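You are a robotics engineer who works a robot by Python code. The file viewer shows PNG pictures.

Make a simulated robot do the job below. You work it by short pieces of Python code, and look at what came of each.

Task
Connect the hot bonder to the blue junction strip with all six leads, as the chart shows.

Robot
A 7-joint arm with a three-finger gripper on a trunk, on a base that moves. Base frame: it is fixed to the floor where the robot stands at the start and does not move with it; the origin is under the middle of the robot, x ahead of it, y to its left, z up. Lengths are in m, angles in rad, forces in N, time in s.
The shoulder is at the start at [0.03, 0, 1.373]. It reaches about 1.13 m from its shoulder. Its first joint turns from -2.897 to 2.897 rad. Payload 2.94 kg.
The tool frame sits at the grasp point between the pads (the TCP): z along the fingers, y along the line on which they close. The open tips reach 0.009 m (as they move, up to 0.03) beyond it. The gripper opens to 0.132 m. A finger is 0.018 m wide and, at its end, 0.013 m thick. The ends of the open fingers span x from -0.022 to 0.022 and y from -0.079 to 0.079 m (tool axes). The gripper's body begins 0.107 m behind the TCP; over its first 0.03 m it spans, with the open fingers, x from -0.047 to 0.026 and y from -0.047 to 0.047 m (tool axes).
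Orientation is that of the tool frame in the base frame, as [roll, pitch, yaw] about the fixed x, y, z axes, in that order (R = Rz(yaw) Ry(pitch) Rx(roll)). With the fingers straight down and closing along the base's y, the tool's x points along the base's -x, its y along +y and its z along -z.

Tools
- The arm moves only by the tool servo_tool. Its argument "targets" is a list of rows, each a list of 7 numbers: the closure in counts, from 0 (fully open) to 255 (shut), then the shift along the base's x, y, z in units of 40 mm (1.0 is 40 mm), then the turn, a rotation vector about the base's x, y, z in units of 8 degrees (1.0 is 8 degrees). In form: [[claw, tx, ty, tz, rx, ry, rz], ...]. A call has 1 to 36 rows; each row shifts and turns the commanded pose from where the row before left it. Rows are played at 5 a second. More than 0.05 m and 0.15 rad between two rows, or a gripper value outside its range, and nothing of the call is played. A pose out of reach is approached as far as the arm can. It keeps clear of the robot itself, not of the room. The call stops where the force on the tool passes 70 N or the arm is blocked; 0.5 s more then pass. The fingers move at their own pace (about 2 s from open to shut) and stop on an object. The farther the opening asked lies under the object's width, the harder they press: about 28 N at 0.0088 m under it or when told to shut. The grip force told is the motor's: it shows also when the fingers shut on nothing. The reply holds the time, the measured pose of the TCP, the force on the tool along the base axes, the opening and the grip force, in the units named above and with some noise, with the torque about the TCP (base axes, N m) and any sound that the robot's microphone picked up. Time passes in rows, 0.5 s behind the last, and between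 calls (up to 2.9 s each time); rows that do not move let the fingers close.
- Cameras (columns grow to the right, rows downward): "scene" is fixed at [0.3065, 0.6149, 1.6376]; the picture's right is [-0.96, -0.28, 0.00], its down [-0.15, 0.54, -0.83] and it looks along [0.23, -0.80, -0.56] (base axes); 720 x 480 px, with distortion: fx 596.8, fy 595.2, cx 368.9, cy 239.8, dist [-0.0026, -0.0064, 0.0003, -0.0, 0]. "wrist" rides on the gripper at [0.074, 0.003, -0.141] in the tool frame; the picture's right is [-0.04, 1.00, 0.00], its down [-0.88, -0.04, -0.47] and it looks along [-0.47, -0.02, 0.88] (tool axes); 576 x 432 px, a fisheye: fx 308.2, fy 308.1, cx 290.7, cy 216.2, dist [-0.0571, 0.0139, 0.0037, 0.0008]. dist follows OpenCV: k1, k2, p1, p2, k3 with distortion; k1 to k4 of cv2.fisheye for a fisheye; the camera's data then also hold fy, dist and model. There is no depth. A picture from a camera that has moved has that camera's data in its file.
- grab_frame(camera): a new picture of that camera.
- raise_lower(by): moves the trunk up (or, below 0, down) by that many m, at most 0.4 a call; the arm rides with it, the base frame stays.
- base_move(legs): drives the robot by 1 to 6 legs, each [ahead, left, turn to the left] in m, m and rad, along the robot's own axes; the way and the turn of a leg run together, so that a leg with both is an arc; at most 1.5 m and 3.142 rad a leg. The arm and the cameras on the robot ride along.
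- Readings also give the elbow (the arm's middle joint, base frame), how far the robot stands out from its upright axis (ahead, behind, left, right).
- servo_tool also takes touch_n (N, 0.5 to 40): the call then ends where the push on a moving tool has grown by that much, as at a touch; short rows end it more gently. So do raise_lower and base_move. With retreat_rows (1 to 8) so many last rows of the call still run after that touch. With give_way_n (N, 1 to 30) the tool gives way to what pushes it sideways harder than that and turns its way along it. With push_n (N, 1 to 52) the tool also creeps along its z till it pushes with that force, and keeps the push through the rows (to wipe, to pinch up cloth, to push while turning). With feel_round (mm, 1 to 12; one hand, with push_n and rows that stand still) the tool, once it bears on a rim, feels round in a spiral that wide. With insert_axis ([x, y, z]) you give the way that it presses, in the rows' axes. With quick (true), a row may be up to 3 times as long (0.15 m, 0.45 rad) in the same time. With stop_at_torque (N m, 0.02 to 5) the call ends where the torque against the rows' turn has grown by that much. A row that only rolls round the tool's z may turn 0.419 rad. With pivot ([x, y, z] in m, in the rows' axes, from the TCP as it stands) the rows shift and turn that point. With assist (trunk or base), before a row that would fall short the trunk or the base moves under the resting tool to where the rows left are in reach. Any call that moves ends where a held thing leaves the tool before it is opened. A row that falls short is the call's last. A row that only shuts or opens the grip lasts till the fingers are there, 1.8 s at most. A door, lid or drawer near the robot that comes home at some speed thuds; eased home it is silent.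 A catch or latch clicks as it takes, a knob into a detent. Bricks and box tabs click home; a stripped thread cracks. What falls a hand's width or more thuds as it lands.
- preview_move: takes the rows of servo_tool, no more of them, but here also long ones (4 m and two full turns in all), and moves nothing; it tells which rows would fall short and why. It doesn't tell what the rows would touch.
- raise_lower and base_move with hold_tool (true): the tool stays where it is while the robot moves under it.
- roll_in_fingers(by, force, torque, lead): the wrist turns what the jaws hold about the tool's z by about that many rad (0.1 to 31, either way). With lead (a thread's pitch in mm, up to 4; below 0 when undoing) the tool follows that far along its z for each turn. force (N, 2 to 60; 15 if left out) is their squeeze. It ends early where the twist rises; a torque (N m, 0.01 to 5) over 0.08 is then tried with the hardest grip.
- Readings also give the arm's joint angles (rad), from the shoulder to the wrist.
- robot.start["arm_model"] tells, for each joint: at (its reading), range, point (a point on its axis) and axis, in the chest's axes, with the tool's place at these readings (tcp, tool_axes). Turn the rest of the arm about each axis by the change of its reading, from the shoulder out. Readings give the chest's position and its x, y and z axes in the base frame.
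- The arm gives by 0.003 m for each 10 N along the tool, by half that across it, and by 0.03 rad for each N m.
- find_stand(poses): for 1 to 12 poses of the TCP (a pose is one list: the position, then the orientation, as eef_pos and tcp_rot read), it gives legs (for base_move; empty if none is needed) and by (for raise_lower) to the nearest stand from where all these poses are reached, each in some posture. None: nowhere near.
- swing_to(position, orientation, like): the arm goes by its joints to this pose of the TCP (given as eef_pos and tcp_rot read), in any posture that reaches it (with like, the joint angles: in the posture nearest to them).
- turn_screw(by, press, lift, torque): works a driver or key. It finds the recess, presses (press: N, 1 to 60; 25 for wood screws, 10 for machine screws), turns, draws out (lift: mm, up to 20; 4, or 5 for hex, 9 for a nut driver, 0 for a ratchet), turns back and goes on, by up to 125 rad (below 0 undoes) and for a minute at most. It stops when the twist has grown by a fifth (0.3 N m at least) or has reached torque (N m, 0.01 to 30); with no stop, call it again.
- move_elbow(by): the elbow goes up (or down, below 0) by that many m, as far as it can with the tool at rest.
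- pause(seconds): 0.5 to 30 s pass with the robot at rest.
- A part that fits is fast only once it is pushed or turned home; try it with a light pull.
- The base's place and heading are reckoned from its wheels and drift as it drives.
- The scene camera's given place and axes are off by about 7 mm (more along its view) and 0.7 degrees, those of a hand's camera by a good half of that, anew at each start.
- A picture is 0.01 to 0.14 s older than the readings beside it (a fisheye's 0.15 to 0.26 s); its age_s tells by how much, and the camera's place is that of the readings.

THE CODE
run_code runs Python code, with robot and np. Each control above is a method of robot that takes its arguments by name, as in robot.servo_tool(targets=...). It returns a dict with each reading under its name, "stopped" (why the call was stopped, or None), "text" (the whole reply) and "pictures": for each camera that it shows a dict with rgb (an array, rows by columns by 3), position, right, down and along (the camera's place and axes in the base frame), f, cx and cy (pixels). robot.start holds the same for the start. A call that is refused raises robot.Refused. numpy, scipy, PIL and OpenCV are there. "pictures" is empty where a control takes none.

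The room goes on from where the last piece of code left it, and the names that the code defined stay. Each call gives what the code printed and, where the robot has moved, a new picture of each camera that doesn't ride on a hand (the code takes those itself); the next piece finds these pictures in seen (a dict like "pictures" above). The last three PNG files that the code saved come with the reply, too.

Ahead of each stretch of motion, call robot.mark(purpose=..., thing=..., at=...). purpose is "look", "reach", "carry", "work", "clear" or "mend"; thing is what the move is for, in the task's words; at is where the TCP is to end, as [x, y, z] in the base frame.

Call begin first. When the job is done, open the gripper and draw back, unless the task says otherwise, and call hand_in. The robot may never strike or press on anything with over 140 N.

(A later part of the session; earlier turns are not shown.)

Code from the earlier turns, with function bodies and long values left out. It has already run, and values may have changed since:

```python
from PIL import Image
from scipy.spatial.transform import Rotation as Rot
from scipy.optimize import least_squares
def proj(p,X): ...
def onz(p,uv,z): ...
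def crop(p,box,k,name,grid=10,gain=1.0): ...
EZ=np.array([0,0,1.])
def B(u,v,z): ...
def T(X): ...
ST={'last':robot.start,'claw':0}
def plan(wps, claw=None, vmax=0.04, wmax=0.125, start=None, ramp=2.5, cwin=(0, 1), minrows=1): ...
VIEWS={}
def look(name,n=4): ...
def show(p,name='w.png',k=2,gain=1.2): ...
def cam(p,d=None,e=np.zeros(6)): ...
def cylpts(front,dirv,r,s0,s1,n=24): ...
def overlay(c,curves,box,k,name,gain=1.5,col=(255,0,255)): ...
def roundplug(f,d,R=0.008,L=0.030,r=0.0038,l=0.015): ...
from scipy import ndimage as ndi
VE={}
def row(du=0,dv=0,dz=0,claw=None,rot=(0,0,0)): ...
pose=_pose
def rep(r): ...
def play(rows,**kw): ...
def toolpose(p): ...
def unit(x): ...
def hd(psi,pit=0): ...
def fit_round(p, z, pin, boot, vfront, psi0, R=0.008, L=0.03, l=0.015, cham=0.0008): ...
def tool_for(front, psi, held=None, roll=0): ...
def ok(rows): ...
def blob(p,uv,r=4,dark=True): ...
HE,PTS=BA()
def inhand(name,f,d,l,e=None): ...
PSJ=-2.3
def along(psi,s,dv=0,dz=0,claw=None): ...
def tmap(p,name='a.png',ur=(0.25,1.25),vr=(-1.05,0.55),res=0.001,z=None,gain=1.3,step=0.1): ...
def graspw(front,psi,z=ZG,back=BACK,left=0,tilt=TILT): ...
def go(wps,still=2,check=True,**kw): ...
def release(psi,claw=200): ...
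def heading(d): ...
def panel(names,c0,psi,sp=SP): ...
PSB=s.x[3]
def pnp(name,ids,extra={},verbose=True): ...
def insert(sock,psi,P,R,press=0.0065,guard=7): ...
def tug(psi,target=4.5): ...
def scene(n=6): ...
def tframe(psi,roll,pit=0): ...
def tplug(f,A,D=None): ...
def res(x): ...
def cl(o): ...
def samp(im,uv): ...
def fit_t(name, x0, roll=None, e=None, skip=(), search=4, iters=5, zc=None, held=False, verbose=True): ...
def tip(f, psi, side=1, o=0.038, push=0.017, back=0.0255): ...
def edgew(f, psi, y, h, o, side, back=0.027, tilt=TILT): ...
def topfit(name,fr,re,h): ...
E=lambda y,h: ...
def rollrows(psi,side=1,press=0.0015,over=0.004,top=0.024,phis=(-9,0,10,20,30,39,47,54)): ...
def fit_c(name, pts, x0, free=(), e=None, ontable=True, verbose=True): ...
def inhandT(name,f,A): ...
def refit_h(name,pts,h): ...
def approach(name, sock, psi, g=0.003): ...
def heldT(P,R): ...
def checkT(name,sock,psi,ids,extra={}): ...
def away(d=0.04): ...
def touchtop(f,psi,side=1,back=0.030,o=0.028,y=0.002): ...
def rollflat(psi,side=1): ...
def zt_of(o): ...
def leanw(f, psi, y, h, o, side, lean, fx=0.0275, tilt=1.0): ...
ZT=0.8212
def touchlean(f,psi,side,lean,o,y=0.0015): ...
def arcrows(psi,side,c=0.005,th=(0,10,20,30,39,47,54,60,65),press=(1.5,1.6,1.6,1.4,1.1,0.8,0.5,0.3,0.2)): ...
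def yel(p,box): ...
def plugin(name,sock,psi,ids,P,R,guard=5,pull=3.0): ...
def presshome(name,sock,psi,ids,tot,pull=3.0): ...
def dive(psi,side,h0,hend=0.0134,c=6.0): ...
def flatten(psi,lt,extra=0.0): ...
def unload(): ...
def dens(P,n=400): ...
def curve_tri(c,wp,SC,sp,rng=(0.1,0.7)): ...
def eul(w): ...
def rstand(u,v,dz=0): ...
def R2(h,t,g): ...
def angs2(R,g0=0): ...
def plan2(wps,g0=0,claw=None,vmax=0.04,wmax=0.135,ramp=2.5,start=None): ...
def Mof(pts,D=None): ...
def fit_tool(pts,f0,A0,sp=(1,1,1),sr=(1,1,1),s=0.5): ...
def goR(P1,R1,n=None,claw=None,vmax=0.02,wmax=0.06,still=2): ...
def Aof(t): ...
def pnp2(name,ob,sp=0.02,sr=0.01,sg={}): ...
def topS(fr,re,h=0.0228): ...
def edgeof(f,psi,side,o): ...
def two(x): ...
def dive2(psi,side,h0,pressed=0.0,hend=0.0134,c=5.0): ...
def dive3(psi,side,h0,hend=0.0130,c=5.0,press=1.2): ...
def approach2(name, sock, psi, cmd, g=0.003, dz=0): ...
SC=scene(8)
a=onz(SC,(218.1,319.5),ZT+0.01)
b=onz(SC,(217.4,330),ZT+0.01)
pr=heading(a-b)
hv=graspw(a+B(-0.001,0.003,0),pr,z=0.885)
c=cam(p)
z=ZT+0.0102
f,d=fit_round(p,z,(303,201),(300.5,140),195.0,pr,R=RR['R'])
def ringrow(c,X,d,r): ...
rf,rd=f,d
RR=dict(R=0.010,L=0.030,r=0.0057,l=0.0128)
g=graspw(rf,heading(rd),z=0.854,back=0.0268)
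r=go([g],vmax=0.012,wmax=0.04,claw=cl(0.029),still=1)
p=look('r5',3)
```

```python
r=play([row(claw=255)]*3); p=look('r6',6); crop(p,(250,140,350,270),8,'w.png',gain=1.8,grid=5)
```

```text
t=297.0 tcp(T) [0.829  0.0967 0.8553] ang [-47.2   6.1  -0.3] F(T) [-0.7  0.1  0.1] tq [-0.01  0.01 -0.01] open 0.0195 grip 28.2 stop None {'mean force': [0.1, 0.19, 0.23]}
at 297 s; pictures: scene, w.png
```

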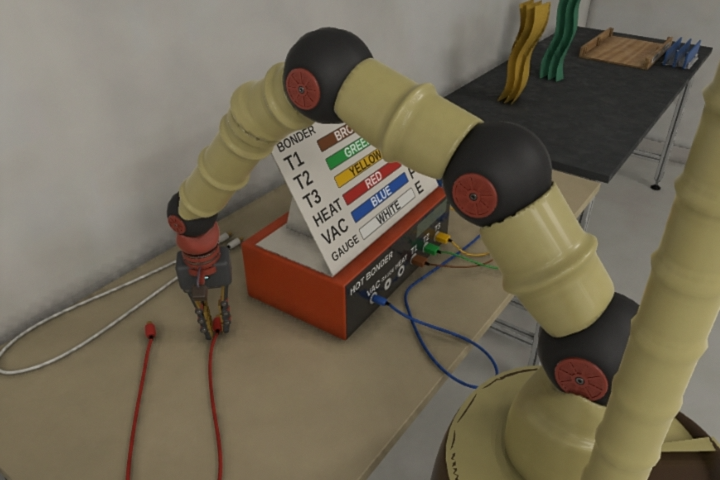

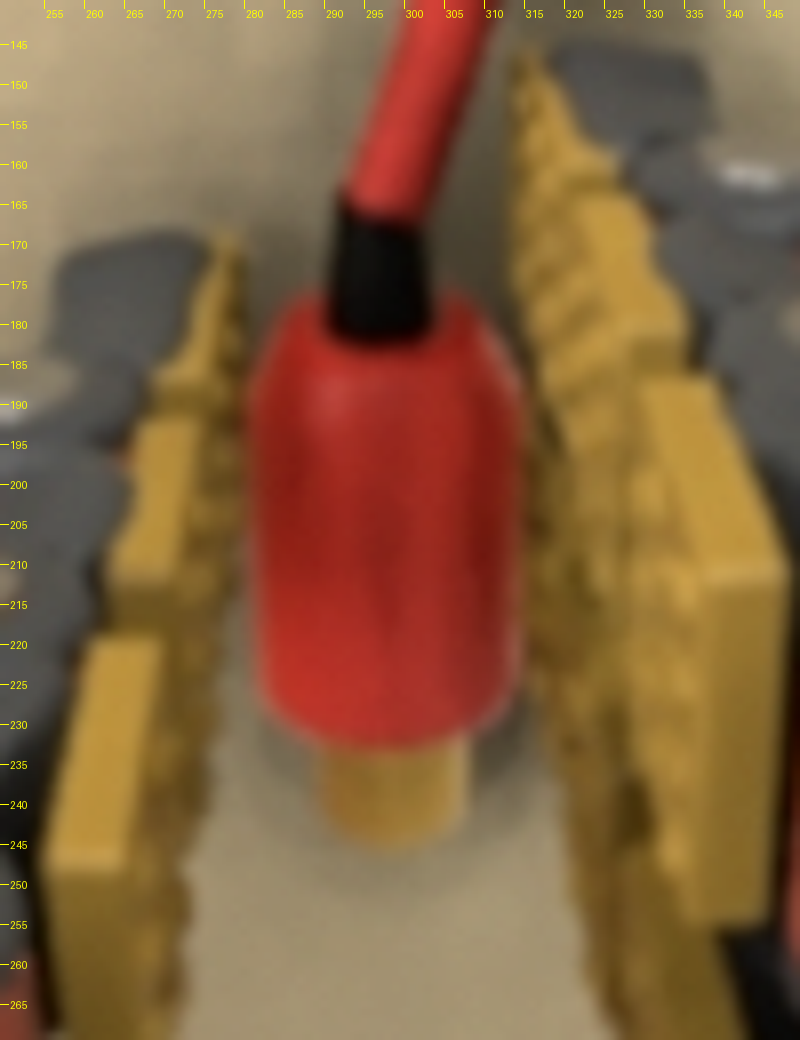

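```python
p=VIEWS['r6']; f,d=fit_round(p,0.8306,(298.3,239),(296.8,175),233.4,-47,R=0.0098); HELD=inhand('r6',f,d,RR['l']); print(HELD)
c=cam(p); print('dia',np.linalg.norm(onz(c,(280.3,200),0.8306)-onz(c,(315.2,200),0.8306)))
tg=tool_for(PTS['HEAT']-hd(PSB)*(HELD['l']+0.022)+EZ*0.002,PSB); print(np.round(tg,3))
robot.mark(purpose='carry',thing='red lead to HEAT',at=[float(x) for x in B(*tg[:3])])
r=go([(0.815,0.095,0.90,-50,5,0),(0.71,0.065,0.965,-62,3,0),(0.575,0.03,0.98,-72,2,0),(0.52,-0.11,0.97,-55,2,0),(0.525,-0.215,0.93,-14,5,0),tg],wmax=0.135)
if r:
    p=look('r7',6); show(p,'w.png',2,1.4)
```

```text
{'f': array([-0.0271, -0.0002,  0.0278]), 'd': array([-0.9943, -0.0045,  0.1068]), 'up': array([-0.1068, -0.0046, -0.9943]), 'l': 0.0128}
dia 0.020178495648197327
[ 0.537 -0.233  0.892 -0.346  6.131 -0.262]
t=302.5 tcp(T) [ 0.5376 -0.2314  0.8903] ang [-0.1  6.1  0.1] F(T) [ 0.2  0.1 -0.9] tq [ 0.01 -0.03  0.  ] open 0.0195 grip 28.3 stop None {'mean force': [0.15, 0.24, -0.74]}
  q [0.77, 0.316, 0.569, 1.724, 0.175, 0.461, -0.937]
at 303 s; pictures: scene, w.png
```

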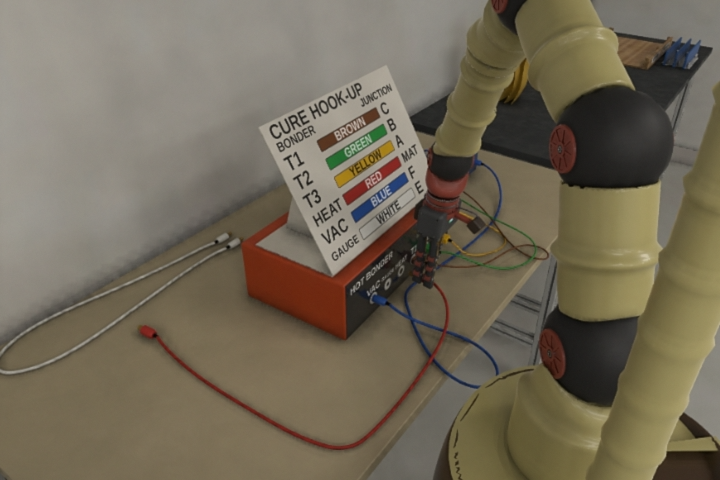

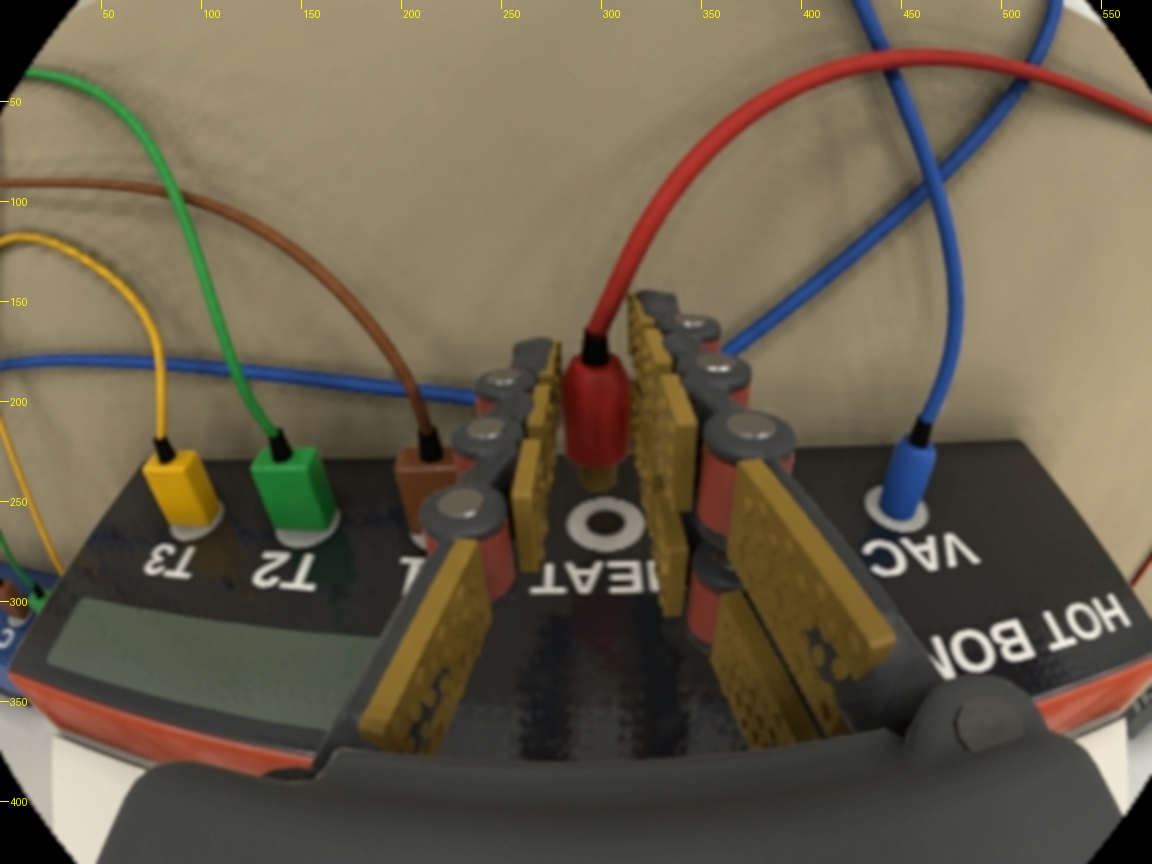

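```python
def ringedges(name,socks,e,Rr=0.013,n=72):
    p=VIEWS[name]; c=cam(p,HE,e); im=p['rgb'].astype(float); out=[]
    for s in socks:
        psi=PSB if s in('VAC','GAUGE','HEAT','T1','T2','T3') else PSJ
        for a in np.arange(n)*2*np.pi/n:
            dr=hd(psi+90)*np.cos(a)+EZ*np.sin(a); X=PTS[s]+dr*Rr; tn=-hd(psi+90)*np.sin(a)+EZ*np.cos(a)
            u0=proj(c,X); t=unit(proj(c,X+tn*1e-4)-u0); nn=np.array([t[1],-t[0]]); nn*=np.sign(nn@(proj(c,X+dr*1e-4)-u0))
            if not(5<u0[0]<570 and 5<u0[1]<426): continue
            ts=np.arange(-3.5,3.51,0.25); S=np.stack([ndi.map_coordinates(im[...,k],[u0[1]+ts*nn[1],u0[0]+ts*nn[0]],order=1) for k in range(3)],1); g=S[:,0]
            i0=g[:14].argmax(); wi=S[i0]; ou=S[-4:].mean(0)
            if wi.min()<75 or (wi.max()-wi.min())>0.16*wi.max() or ou[0]>0.45*wi[0] or ou[0]>ou[2]+14 or g[-4:].std()>6: continue
            th=(wi[0]+ou[0])/2; j=i0+np.argmax(g[i0:]<th); tt=ts[j-1]+0.25*(g[j-1]-th)/(g[j-1]-g[j]); out.append((s,X,dr,u0+tt*nn,nn))
    return out
def pnpr(name,socks,holes,sp=0.01):
    p=VIEWS[name]; e=pnp2(name,holes,sp=sp,sr=0.004) if holes else np.zeros(6); x=np.r_[e,0,0]
    for it in range(3):
        E_=ringedges(name,socks,x[:6]); X=np.array([q[1] for q in E_]); DR=np.array([q[2] for q in E_]); U=np.array([q[3] for q in E_]); N=np.array([q[4] for q in E_])
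        def res(x):
            c=cam(p,HE,x[:6]); return np.concatenate([x[:6]/np.array([sp,sp,0.0015,0.003,0.003,0.005]),[x[6]/0.0003,x[7]/0.4],(((proj(c,X+DR*x[6])-U)*N).sum(1)+x[7])/0.6]+[(proj(c,PTS[n])-uv)/0.3 for n,uv in holes.items()])
        o=least_squares(res,x,x_scale=0.001,loss='soft_l1'); x=o.x
    VE[name]=x[:6]; cnt={s:sum(q[0]==s for q in E_) for s in socks}
    print('rings',cnt,'dP',np.round(T(x[:3])*1000,1),'dR',np.round(np.degrees(T(x[3:6])),2),'sd',np.round(np.sqrt(np.diag(np.linalg.inv(o.jac.T@o.jac)))[:3]*1000,1),'rms',np.round(np.std(o.fun[8:])*0.6,2),np.round(x[6:],4))
    P,R=toolpose(p); return P+x[:3],Rot.from_rotvec(x[3:6]).as_matrix()@R
def gapr(name,sock,psi,socks,holes):
    P,R=pnpr(name,socks,holes); dd=P+R@HELD['f']-PTS[sock]
    print('front face: along %.1f, left %.1f, up %.1f mm'%(dd@hd(psi)*1000,dd@hd(psi+90)*1000,dd[2]*1000),'dir',np.round([heading(R@HELD['d']),np.degrees((R@HELD['d'])[2])],1)); return P,R
print('test on g7, had',np.round(T(VE['g7'][:3])*1000,1)); e0=VE['g7'].copy(); pnpr('g7',['VAC','GAUGE','HEAT','T2','B','C'],{'T2_L':VIEWS['g7']['ob']['T2_L']}); VE['g7']=e0
p=VIEWS['r7']; P,R=gapr('r7','HEAT',PSB,['VAC','HEAT','T2','T3'],{'HEAT':blob(p,(302.5,261.5),11)})
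overlay(cam(p,HE,VE['r7']),roundplug(P+R@HELD['f'],R@HELD['d'],**RR)+cylpts(PTS['HEAT'],hd(PSB),0.013,0,0)+cylpts(PTS['HEAT'],hd(PSB),0.006,0,0),(250,150,350,285),8,'a.png',gain=1.8)
```

```text
test on g7, had [ 0.4 -1.   1.4]
pnp g7 dP [ 1.6 -0.8  0.1] dR [-0. -0. -0.] sd [1.8 0.4 2. ] {'T2_L': [-0.0, 0.0]}
rings {'VAC': 26, 'GAUGE': 72, 'HEAT': 72, 'T2': 68, 'B': 63, 'C': 13} dP [-0.1 -1.3  1.8] dR [ 0.18  0.24 -0.07] sd [0.1 0.1 0.2] rms 0.15 [-0.0001  0.2898]
pnp r7 dP [ 3.9 -4.   0.1] dR [-0. -0. -0.] sd [1.8 0.6 2. ] {'HEAT': [-0.0, 0.0]}
rings {'VAC': 50, 'HEAT': 57, 'T2': 13, 'T3': 12} dP [ 2.9 -4.2  0.9] dR [ 0.08 -0.03  0.04] sd [0.2 0.2 0.2] rms 0.12 [-0.      0.2584]
front face: along -31.5, left -2.6, up 0.8 mm dir [-0.4  0. ]
at 303 s; pictures: a.png
```

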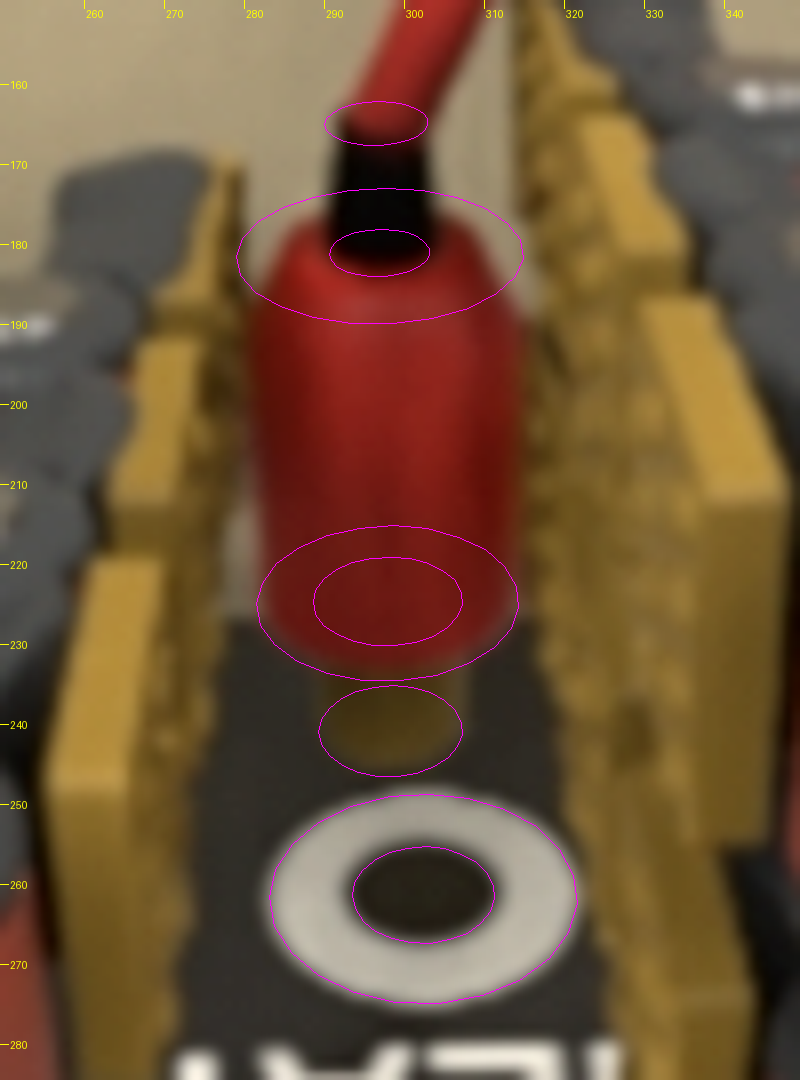

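```python
def checkR(name,sock,psi,socks,holes={},rh=0.0063):
    p=VIEWS[name]; P,R=gapr(name,sock,psi,socks,holes); box=(265,200,335,275)
    I1=overlay(cam(p,HE,VE[name]),roundplug(P+R@HELD['f'],R@HELD['d'],**RR)+cylpts(PTS[sock],hd(psi),0.013,0,0)+cylpts(PTS[sock],hd(psi),rh,0,0),box,10,None,gain=1.9); I2=crop(p,box,10,None,gain=1.9)
    I=Image.new('RGB',(1400,750)); I.paste(I1,(0,0)); I.paste(I2,(700,0)); I.save('a.png'); return P,R
_pnpr=pnpr
def pnpr(name,socks,holes,sp=0.01,e0=None):
    p=VIEWS[name]; e=pnp2(name,holes,sp=sp,sr=0.004) if holes else (ST.get('e',np.zeros(6))).copy(); x=np.r_[e,0,0.27]
    for it in range(4):
        E_=ringedges(name,socks,x[:6]); X=np.array([q[1] for q in E_]); DR=np.array([q[2] for q in E_]); U=np.array([q[3] for q in E_]); N=np.array([q[4] for q in E_])
        def res(x):
            c=cam(p,HE,x[:6]); return np.concatenate([(x[:6]-e)/np.array([sp,sp,0.0015,0.003,0.003,0.005]),[x[6]/0.0001,(x[7]-0.27)/0.1],(((proj(c,X+DR*x[6])-U)*N).sum(1)+x[7])/0.6]+[(proj(c,PTS[n])-uv)/0.3 for n,uv in holes.items()])
        o=least_squares(res,x,x_scale=0.001,loss='soft_l1'); x=o.x
    VE[name]=x[:6]; ST['e']=x[:6].copy(); cnt={s:sum(q[0]==s for q in E_) for s in socks}
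    print('rings',cnt,'dP',np.round(T(x[:3])*1000,1),'dR',np.round(np.degrees(T(x[3:6])),2),'rms',np.round(np.std(o.fun[8:])*0.6,2))
    P,R=toolpose(p); return P+x[:3],Rot.from_rotvec(x[3:6]).as_matrix()@R
ST['e']=VE['r7'].copy()
r=approach('r7','HEAT',PSB)
if r:
    p=look('r8',6); P,R=checkR('r8','HEAT',PSB,['VAC','HEAT','T2','T3'])
```

```text
t=306.4 tcp(T) [ 0.5532 -0.2288  0.8896] ang [-0.4  6.3 -0.1] F(T) [-0.2 -0.1  0.1] tq [ 0.    0.   -0.02] open 0.0195 grip 27.9 stop None {'mean force': [0.2, 0.15, -0.01]}
  q [0.744, 0.333, 0.564, 1.705, 0.166, 0.459, -0.902]
rings {'VAC': 50, 'HEAT': 3, 'T2': 16, 'T3': 11} dP [ 3.4 -3.6  0.7] dR [ 0.03 -0.03  0.26] rms 0.1
front face: along -15.5, left 0.6, up 0.1 mm dir [-0.4  0.2]
at 307 s; pictures: scene, a.png
```

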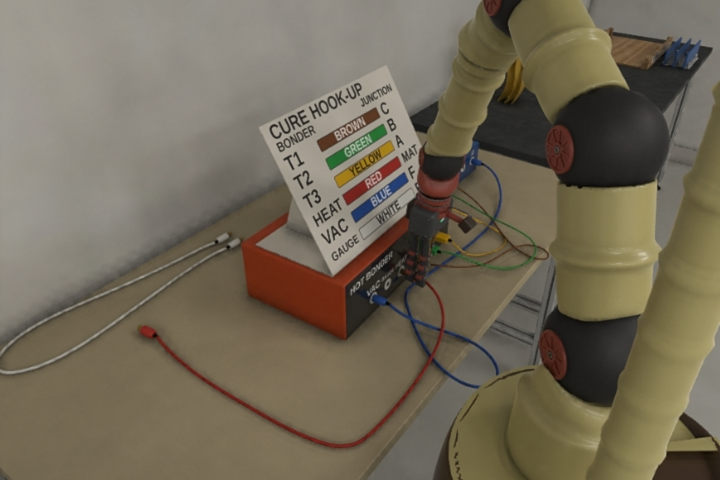

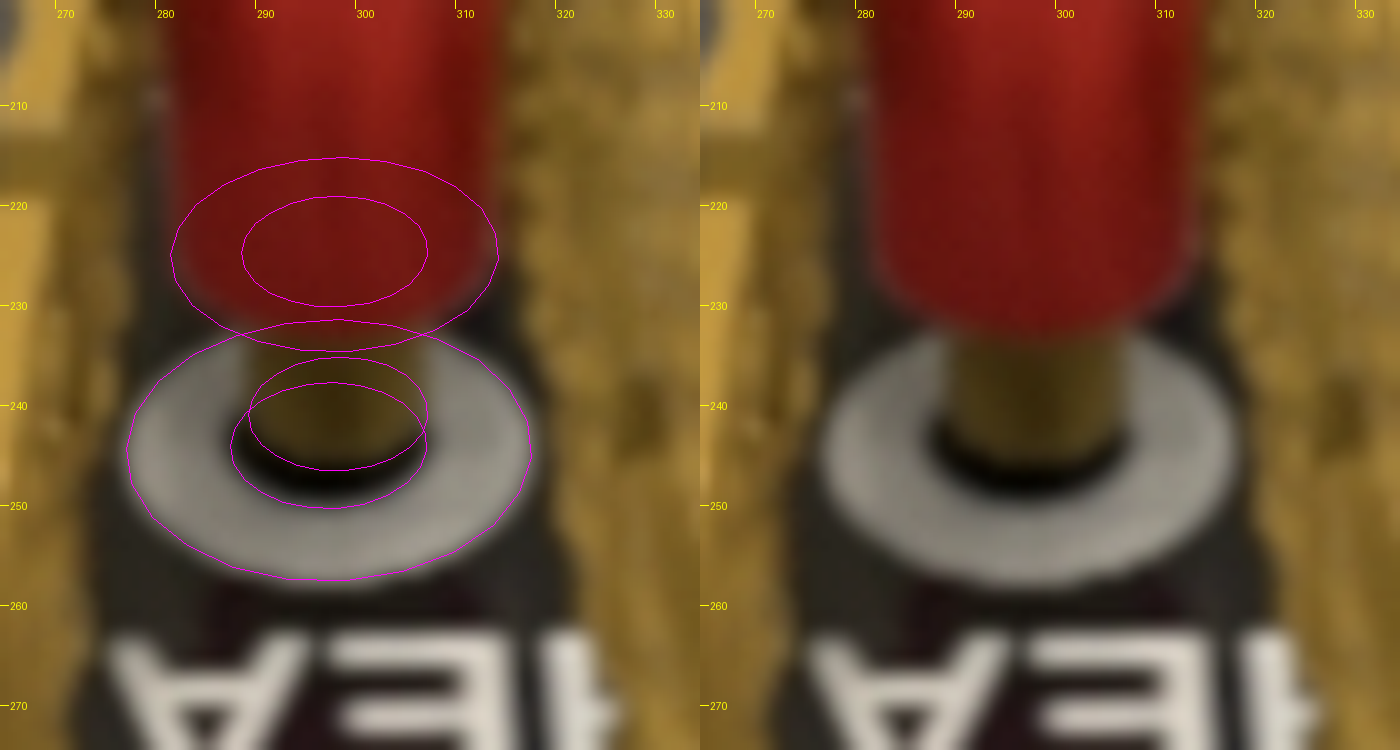

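```python
def plugR(name,sock,psi,socks,P,R,guard=8,pull=5.0,dz=0.0,press=0.0062):
    dd=PTS[sock]-(P+R@HELD['f']); s=dd@hd(psi); lv=dd@hd(psi+90)
    robot.mark(purpose='work',thing='plug into '+sock,at=[float(x) for x in pose()[0]+dd])
    e=s-0.006-0.0003
    r=play([along(psi,0.0003,lv,dd[2]+dz)]+[along(psi,e*k) for k in (0.13,0.17,0.2,0.25,0.25)],touch_n=guard)
    p=look(name,3); P,R=checkR(name,sock,psi,socks); g=-(P+R@HELD['f']-PTS[sock])@hd(psi)
    if r['stopped'] or g>HELD['l']-0.002: return False
    r=play([along(psi,(0.006+press)*k) for k in (0.25,0.25,0.2,0.15,0.15)]+[row()]*2); okk='snap' in str(r.get('heard')) or 'click' in str(r.get('heard'))
    p=look(name+'a',3); checkR(name+'a',sock,psi,socks)
    if okk:
        print('pull',tug(psi,pull)); p=look(name+'b',3); checkR(name+'b',sock,psi,socks)
    return okk
print(plugR('r9','HEAT',PSB,['VAC','HEAT','T2','T3'],P,R))
```

```text
t=308.2 tcp(T) [ 0.5594 -0.2297  0.8903] ang [-0.4  5.6 -0.5] F(T) [-3.6 -0.5  0.1] tq [-0.04  0.09 -0.04] open 0.0195 grip 27.9 stop None {}
rings {'VAC': 51, 'HEAT': 0, 'T2': 20, 'T3': 12} dP [ 3.6 -2.9  0. ] dR [ 0.12 -0.03  0.08] rms 0.1
front face: along -9.3, left 0.1, up -0.3 mm dir [-0.5 -0.5]
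t=309.6 tcp(T) [ 0.571  -0.229   0.8901] ang [-0.5  5.6 -0.4] F(T) [-13.3  -2.    1.6] tq [-0.07  0.22 -0.05] open 0.0195 grip 27.5 stop None {'mean force': [-13.22, 2.08, 1.27], 'heard': 'snap'}
rings {'VAC': 50, 'HEAT': 0, 'T2': 21, 'T3': 11} dP [ 2.2 -3.7  0.3] dR [ 0.08 -0.01  0.11] rms 0.11
front face: along 0.9, left 0.1, up -0.3 mm dir [-0.6 -0.6]
t=310.7 tcp(T) [ 0.5708 -0.2291  0.8896] ang [-0.4  6.2 -0.5] F(T) [ 3.3  1.9 -0.8] tq [ 0.08 -0.04  0.02] open 0.0195 grip 27.5 stop None {'mean force': [3.8, 0.34, -1.87]}
pull 3.27495376409989
rings {'VAC': 51, 'HEAT': 0, 'T2': 18, 'T3': 10} dP [ 2.2 -3.6  0.3] dR [ 0.11 -0.01  0.14] rms 0.09
front face: along 0.9, left 0.2, up -0.4 mm dir [-0.5  0.1]
True
at 311 s; pictures: scene, a.png
```

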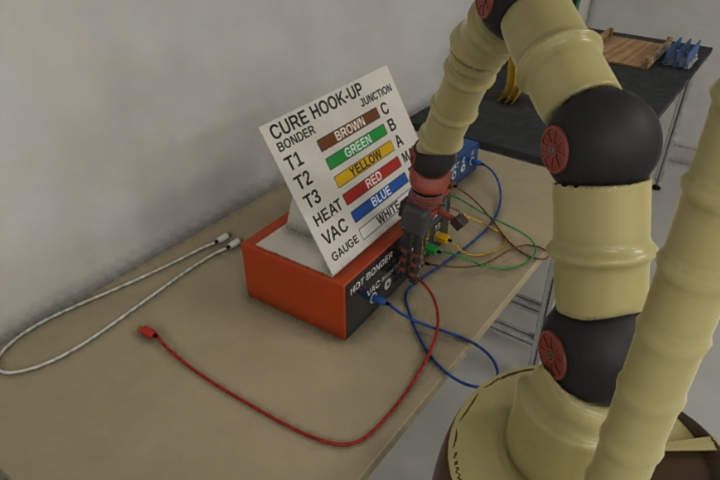

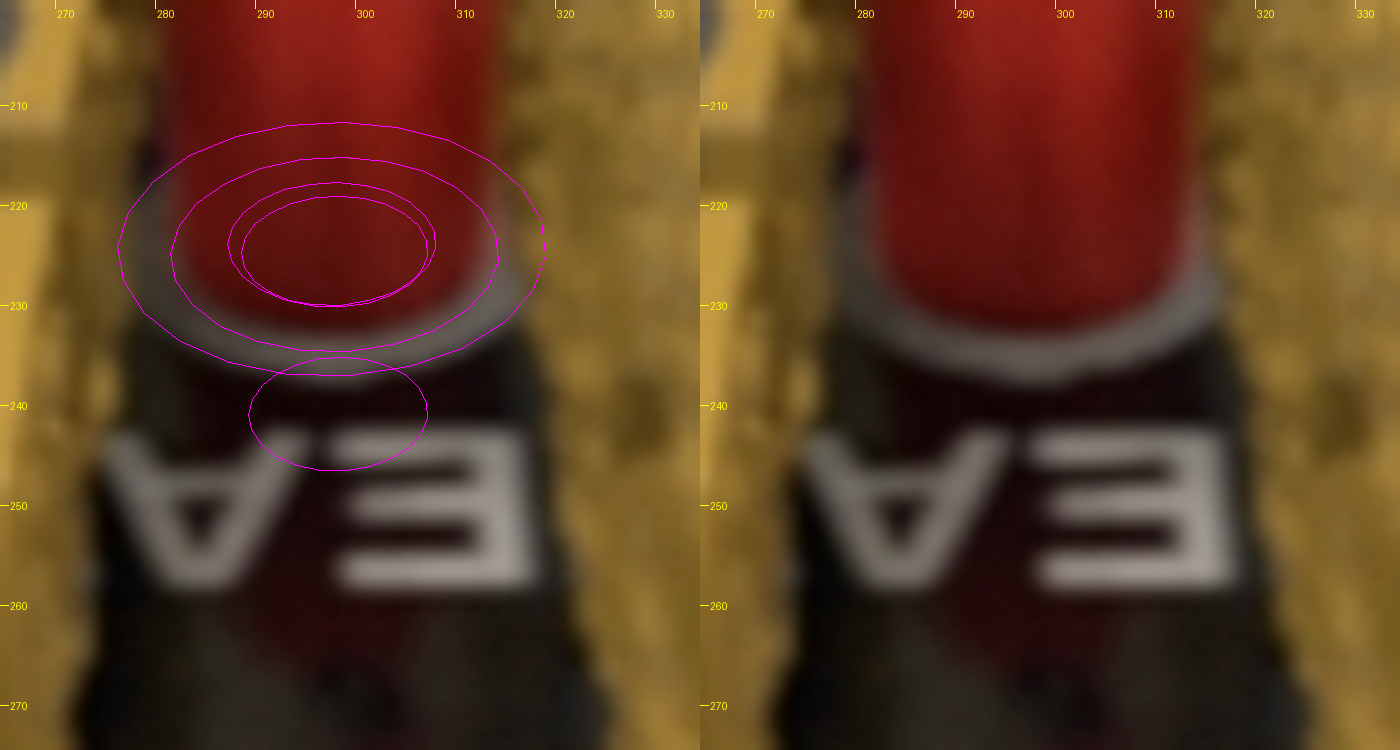

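```python
SC=scene(8); crop(SC,(125,312,180,352),18,'s.png',gain=1.5,grid=5); tmap(SC,'a.png',ur=(0.25,1.2),vr=(-0.7,0.55),res=0.001,step=0.1)
```

```text
at 311 s; pictures: s.png, a.png
```

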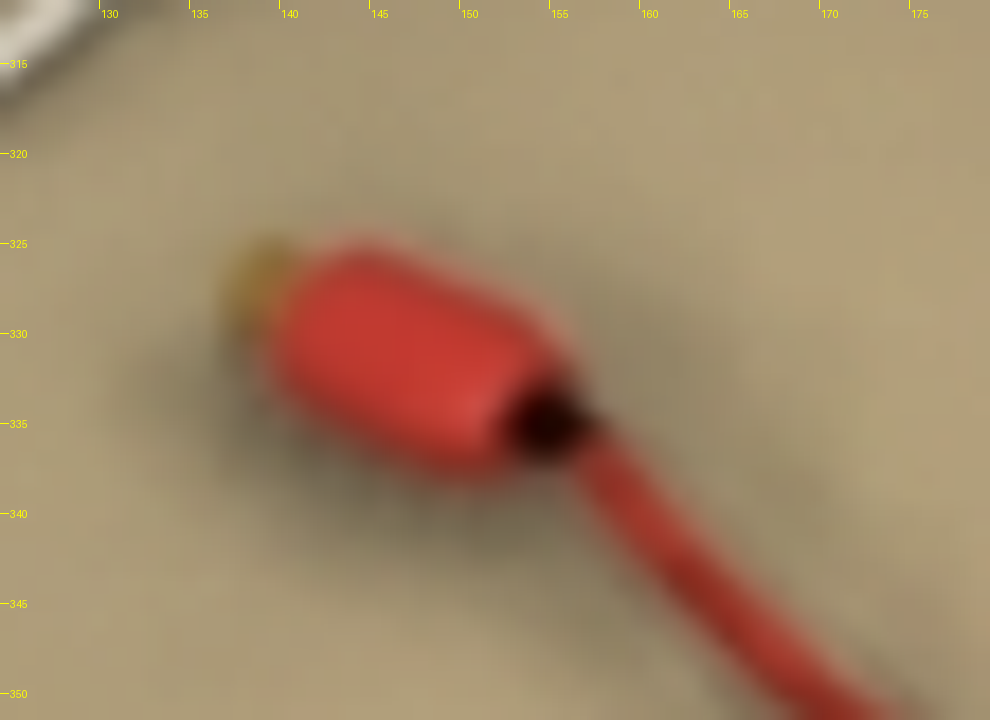

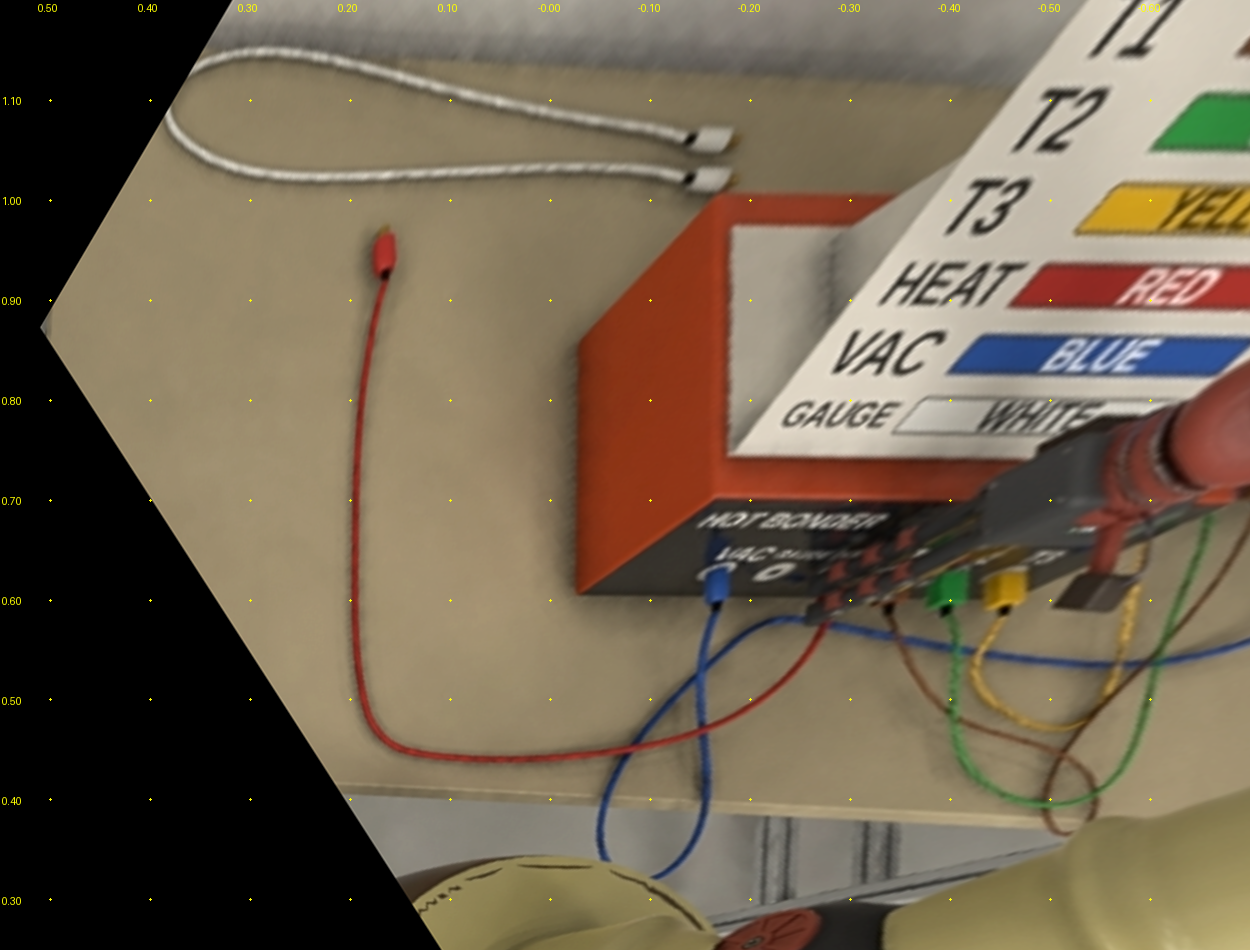

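```python
a=onz(SC,(142.6,329.2),ZT+0.01); b=onz(SC,(154.5,335),ZT+0.01); pr=heading(a-b); print(T(a),T(b),pr)
release(PSB,cl(0.029))
hv=graspw(a+B(-0.003,0.006,0),pr,z=0.885); print(np.round(hv,3))
robot.mark(purpose='reach',thing='red lead, second plug',at=[float(x) for x in B(hv[0],hv[1],0.855)])
r=go([away(0.045),(0.535,-0.12,0.965,0,5,0),(0.585,0.07,0.96,0,5,0),(0.82,0.165,0.925,pr,6,0),hv],claw=cl(0.031),cwin=(0.3,0.8))
if r:
    p=look('s1',6); crop(p,(250,120,350,250),8,'a.png',gain=1.8,grid=5)
```

```text
[0.9533 0.1703 0.8312] [0.9206 0.169  0.8312] 2.4073838096397213
t=311.7 tcp(T) [ 0.5694 -0.2296  0.8896] ang [-0.3  6.1 -0.4] F(T) [-0.1  0.8  0.6] tq [ 0.05  0.01 -0.04] open 0.0289 grip 0.0 stop None {'mean force': [0.55, 0.51, 0.35]}
[0.923 0.175 0.885 2.407 6.    0.   ]
t=317.4 tcp(T) [0.9241 0.1759 0.8848] ang [ 2.4  5.6 -0.1] F(T) [ 0.5 -0.2  0.1] tq [-0.01 -0.    0.04] open 0.0296 grip 0.0 stop None {'mean force': [-0.03, 0.06, -0.01]}
  q [-0.072, 0.885, 0.246, 1.086, -0.005, 0.819, 0.016]
at 317 s; pictures: scene, a.png
```

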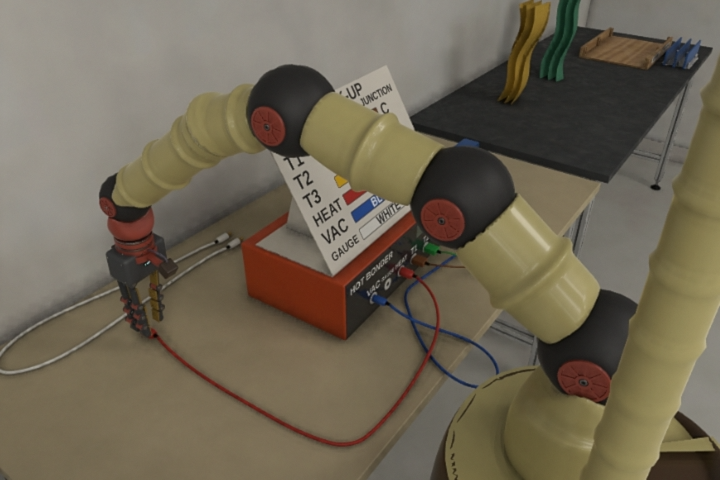

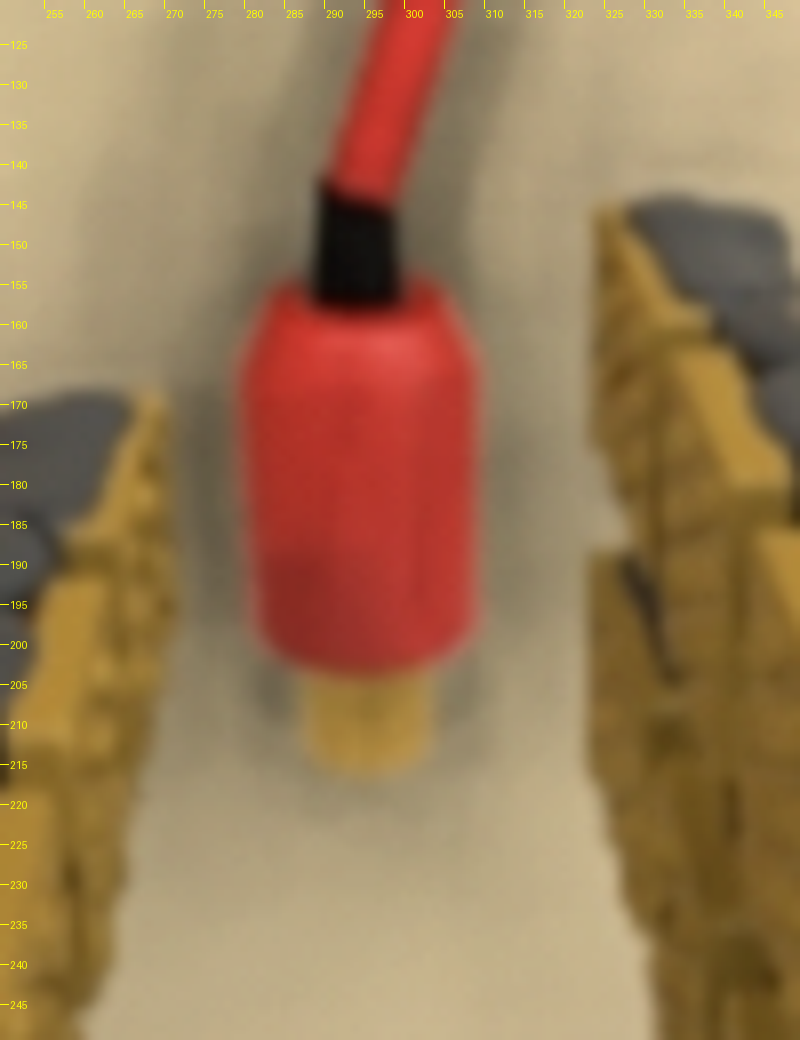

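```python
p=VIEWS['s1']; rf,rd=fit_round(p,0.8310,(295.2,210),(293.8,151),204.2,pr,R=0.010); print(T(rf),heading(rd))
g=graspw(rf,heading(rd),z=0.8535,back=0.0268)
r=go([g],vmax=0.012,wmax=0.04,claw=cl(0.028),still=1)
if r:
    r=play([row(claw=255)]*3); p=look('s2',6); crop(p,(250,140,350,270),8,'w.png',gain=1.8,grid=5)
```

```text
[0.9517 0.1752 0.831 ] 1.8146880217727928
t=319.0 tcp(T) [0.9242 0.1733 0.854 ] ang [1.9 6.2 0.1] F(T) [ 0.2 -0.2  0.1] tq [ 0.01  0.01 -0.01] open 0.0279 grip 0.1 stop None {}
  q [-0.066, 0.918, 0.264, 1.073, 0.0, 0.771, 0.017]
t=320.2 tcp(T) [0.924  0.1732 0.8542] ang [ 1.9  6.1 -0. ] F(T) [-0.4  0.2  0.2] tq [-0.   -0.03 -0.01] open 0.0195 grip 27.9 stop None {'mean force': [-0.11, -0.06, 0.33]}
at 320 s; pictures: scene, w.png
```

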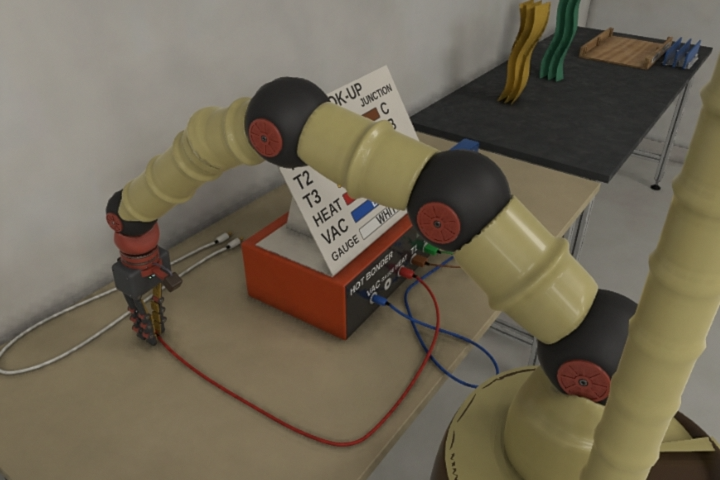

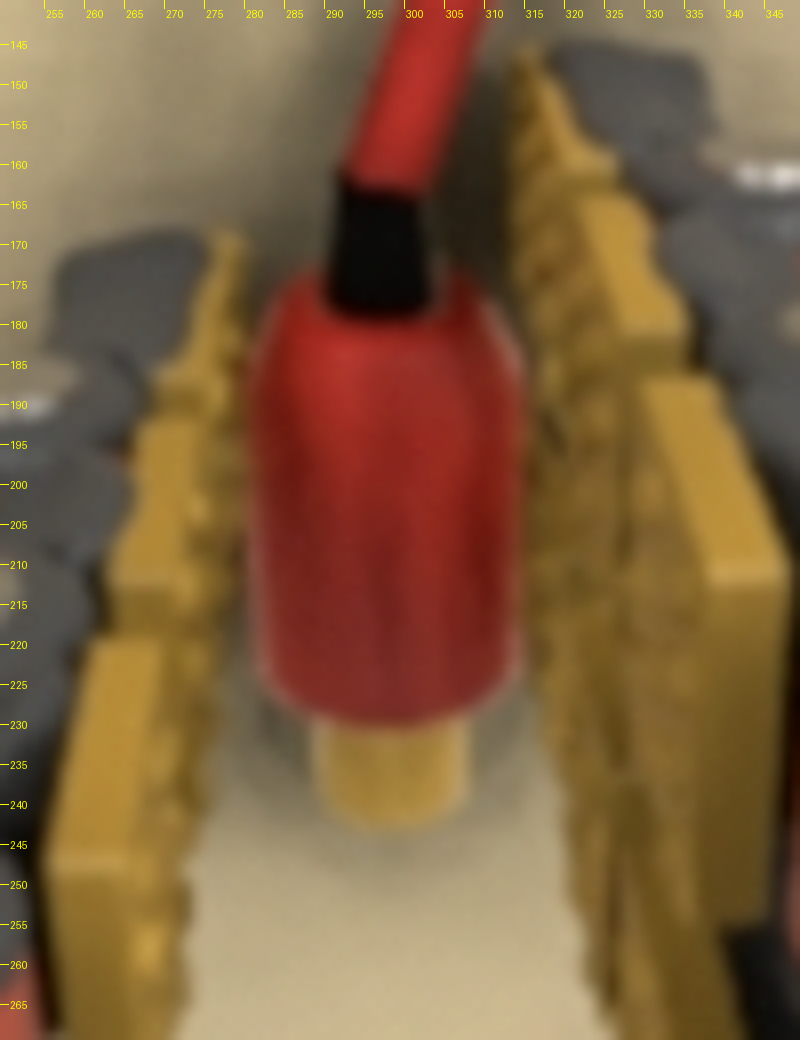

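```python
p=VIEWS['s2']; f,d=fit_round(p,0.8306,(298.3,236),(296.8,172),230.6,2,R=0.0098); HELD=inhand('s2',f,d,RR['l']); HELD['f']=HELD['f']-0.0007*HELD['d']; print(HELD)
robot.mark(purpose='carry',thing='red lead to MAT',at=[float(x) for x in B(0.64,-0.70,0.892)])
r=go([(0.90,0.172,0.93,0,6,0),(0.72,0.14,1.09,-12,6,0),(0.53,0.0,1.14,-25,4,0)],still=0)
if r:
    r=robot.base_move(legs=[[-0.036,-0.27,0]]); rep(r); print('base',T(list(r['robot x, y, heading'][:2])+[0]),r['robot x, y, heading'][2])
    tg=tool_for(PTS['MAT']-hd(PSJ)*(HELD['l']+0.028)+EZ*0.002,PSJ); print(np.round(tg,3))
    W=[(0.49,-0.52,1.09,-25,4,0),(0.59,-0.685,0.97,-8,6,0),tg]; print(ok(plan(W)))
```

```text
{'f': array([-0.0236, -0.0001,  0.0262]), 'd': array([-0.9944, -0.0045,  0.1058]), 'up': array([-0.1058, -0.0006, -0.9944]), 'l': 0.0128}
t=324.2 tcp(T) [0.5307 0.0007 1.1397] ang [-25.1   4.4  -0. ] F(T) [ 0.4  0.3 -0.4] tq [-0.07  0.02  0.01] open 0.0195 grip 27.8 stop None {}
  q [0.312, -0.211, 0.346, 2.042, -0.012, 0.887, 0.115]
t=326.7 tcp(T) [ 0.4899 -0.2735  1.1411] ang [-25.3   4.4  -0.2] F(T) [-0.3  1.  -1.3] tq [-0.01 -0.    0.  ] open 0.0195 grip 27.8 stop None {}
base [ 0.0703 -0.136   0.    ] -0.317
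[ 0.635 -0.697  0.891 -2.043  6.073 -0.034]
(True, 'every row is in reach')
at 327 s; pictures: scene
```

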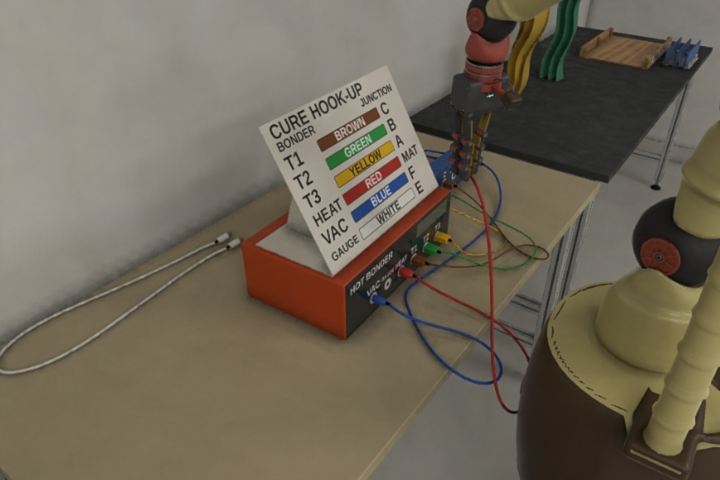

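```python
SC=scene(8); crop(SC,(420,280,560,430),7,'s.png',gain=1.6); p=look('s3',4); show(p,'w.png',2,1.3)
```

```text
at 327 s; pictures: s.png, w.png
```

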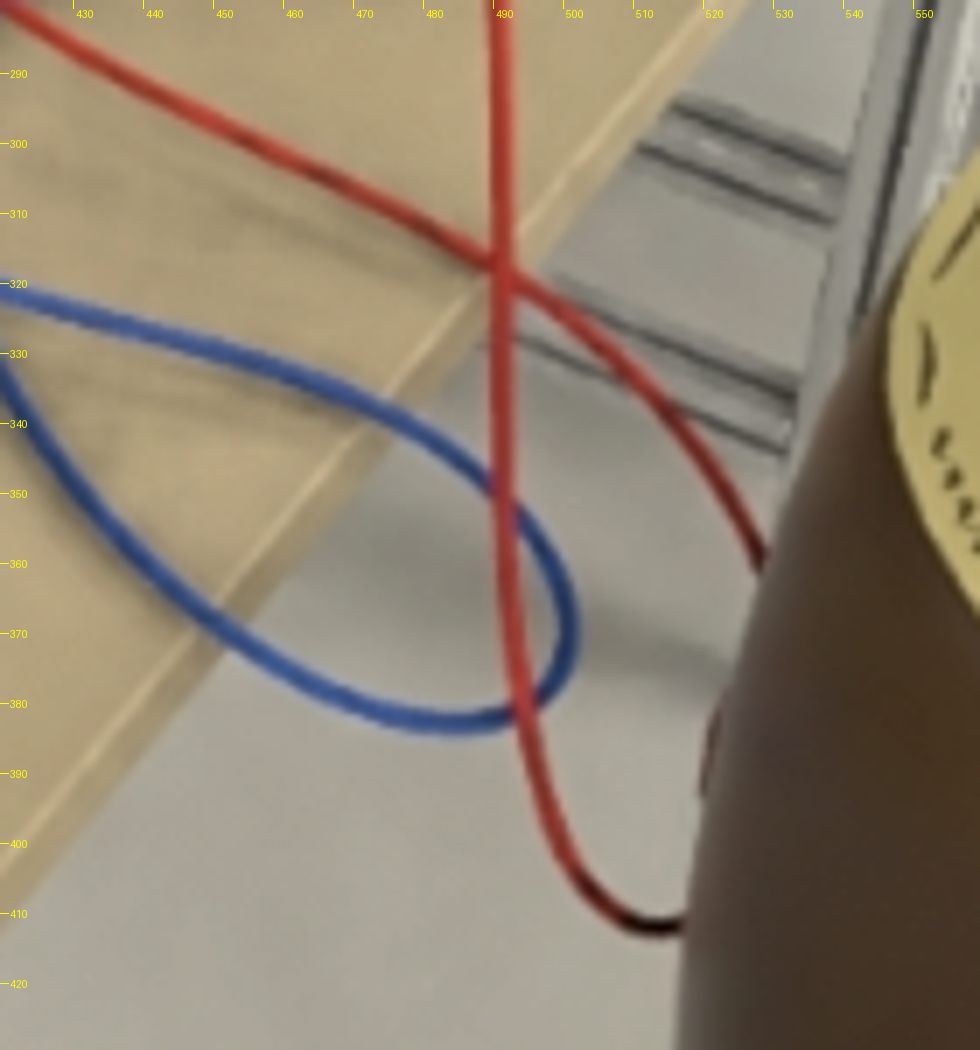

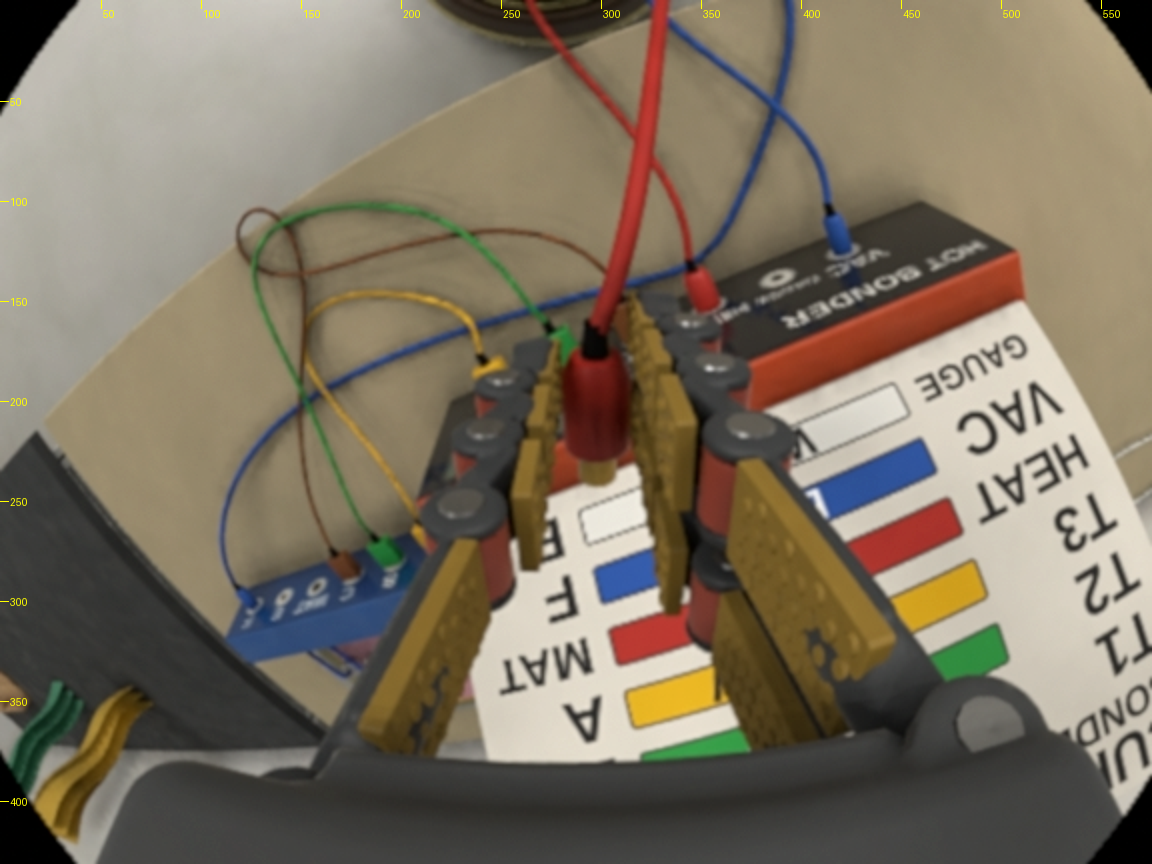

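```python
r=go([(0.44,-0.33,1.18,-5,4,0),(0.42,-0.48,1.19,5,4,0)],vmax=0.03,still=1)
SC=scene(4); crop(SC,(360,150,600,430),4,'s.png',gain=1.6)
```

```text
t=330.3 tcp(T) [ 0.4205 -0.4787  1.1876] ang [ 5.2  3.9 -0. ] F(T) [ 0.8  0.1 -0.4] tq [-0.02 -0.03  0.03] open 0.0195 grip 27.6 stop None {}
  q [0.834, -0.089, 0.29, 1.845, 0.065, 1.054, -0.976]
at 331 s; pictures: scene, s.png
```

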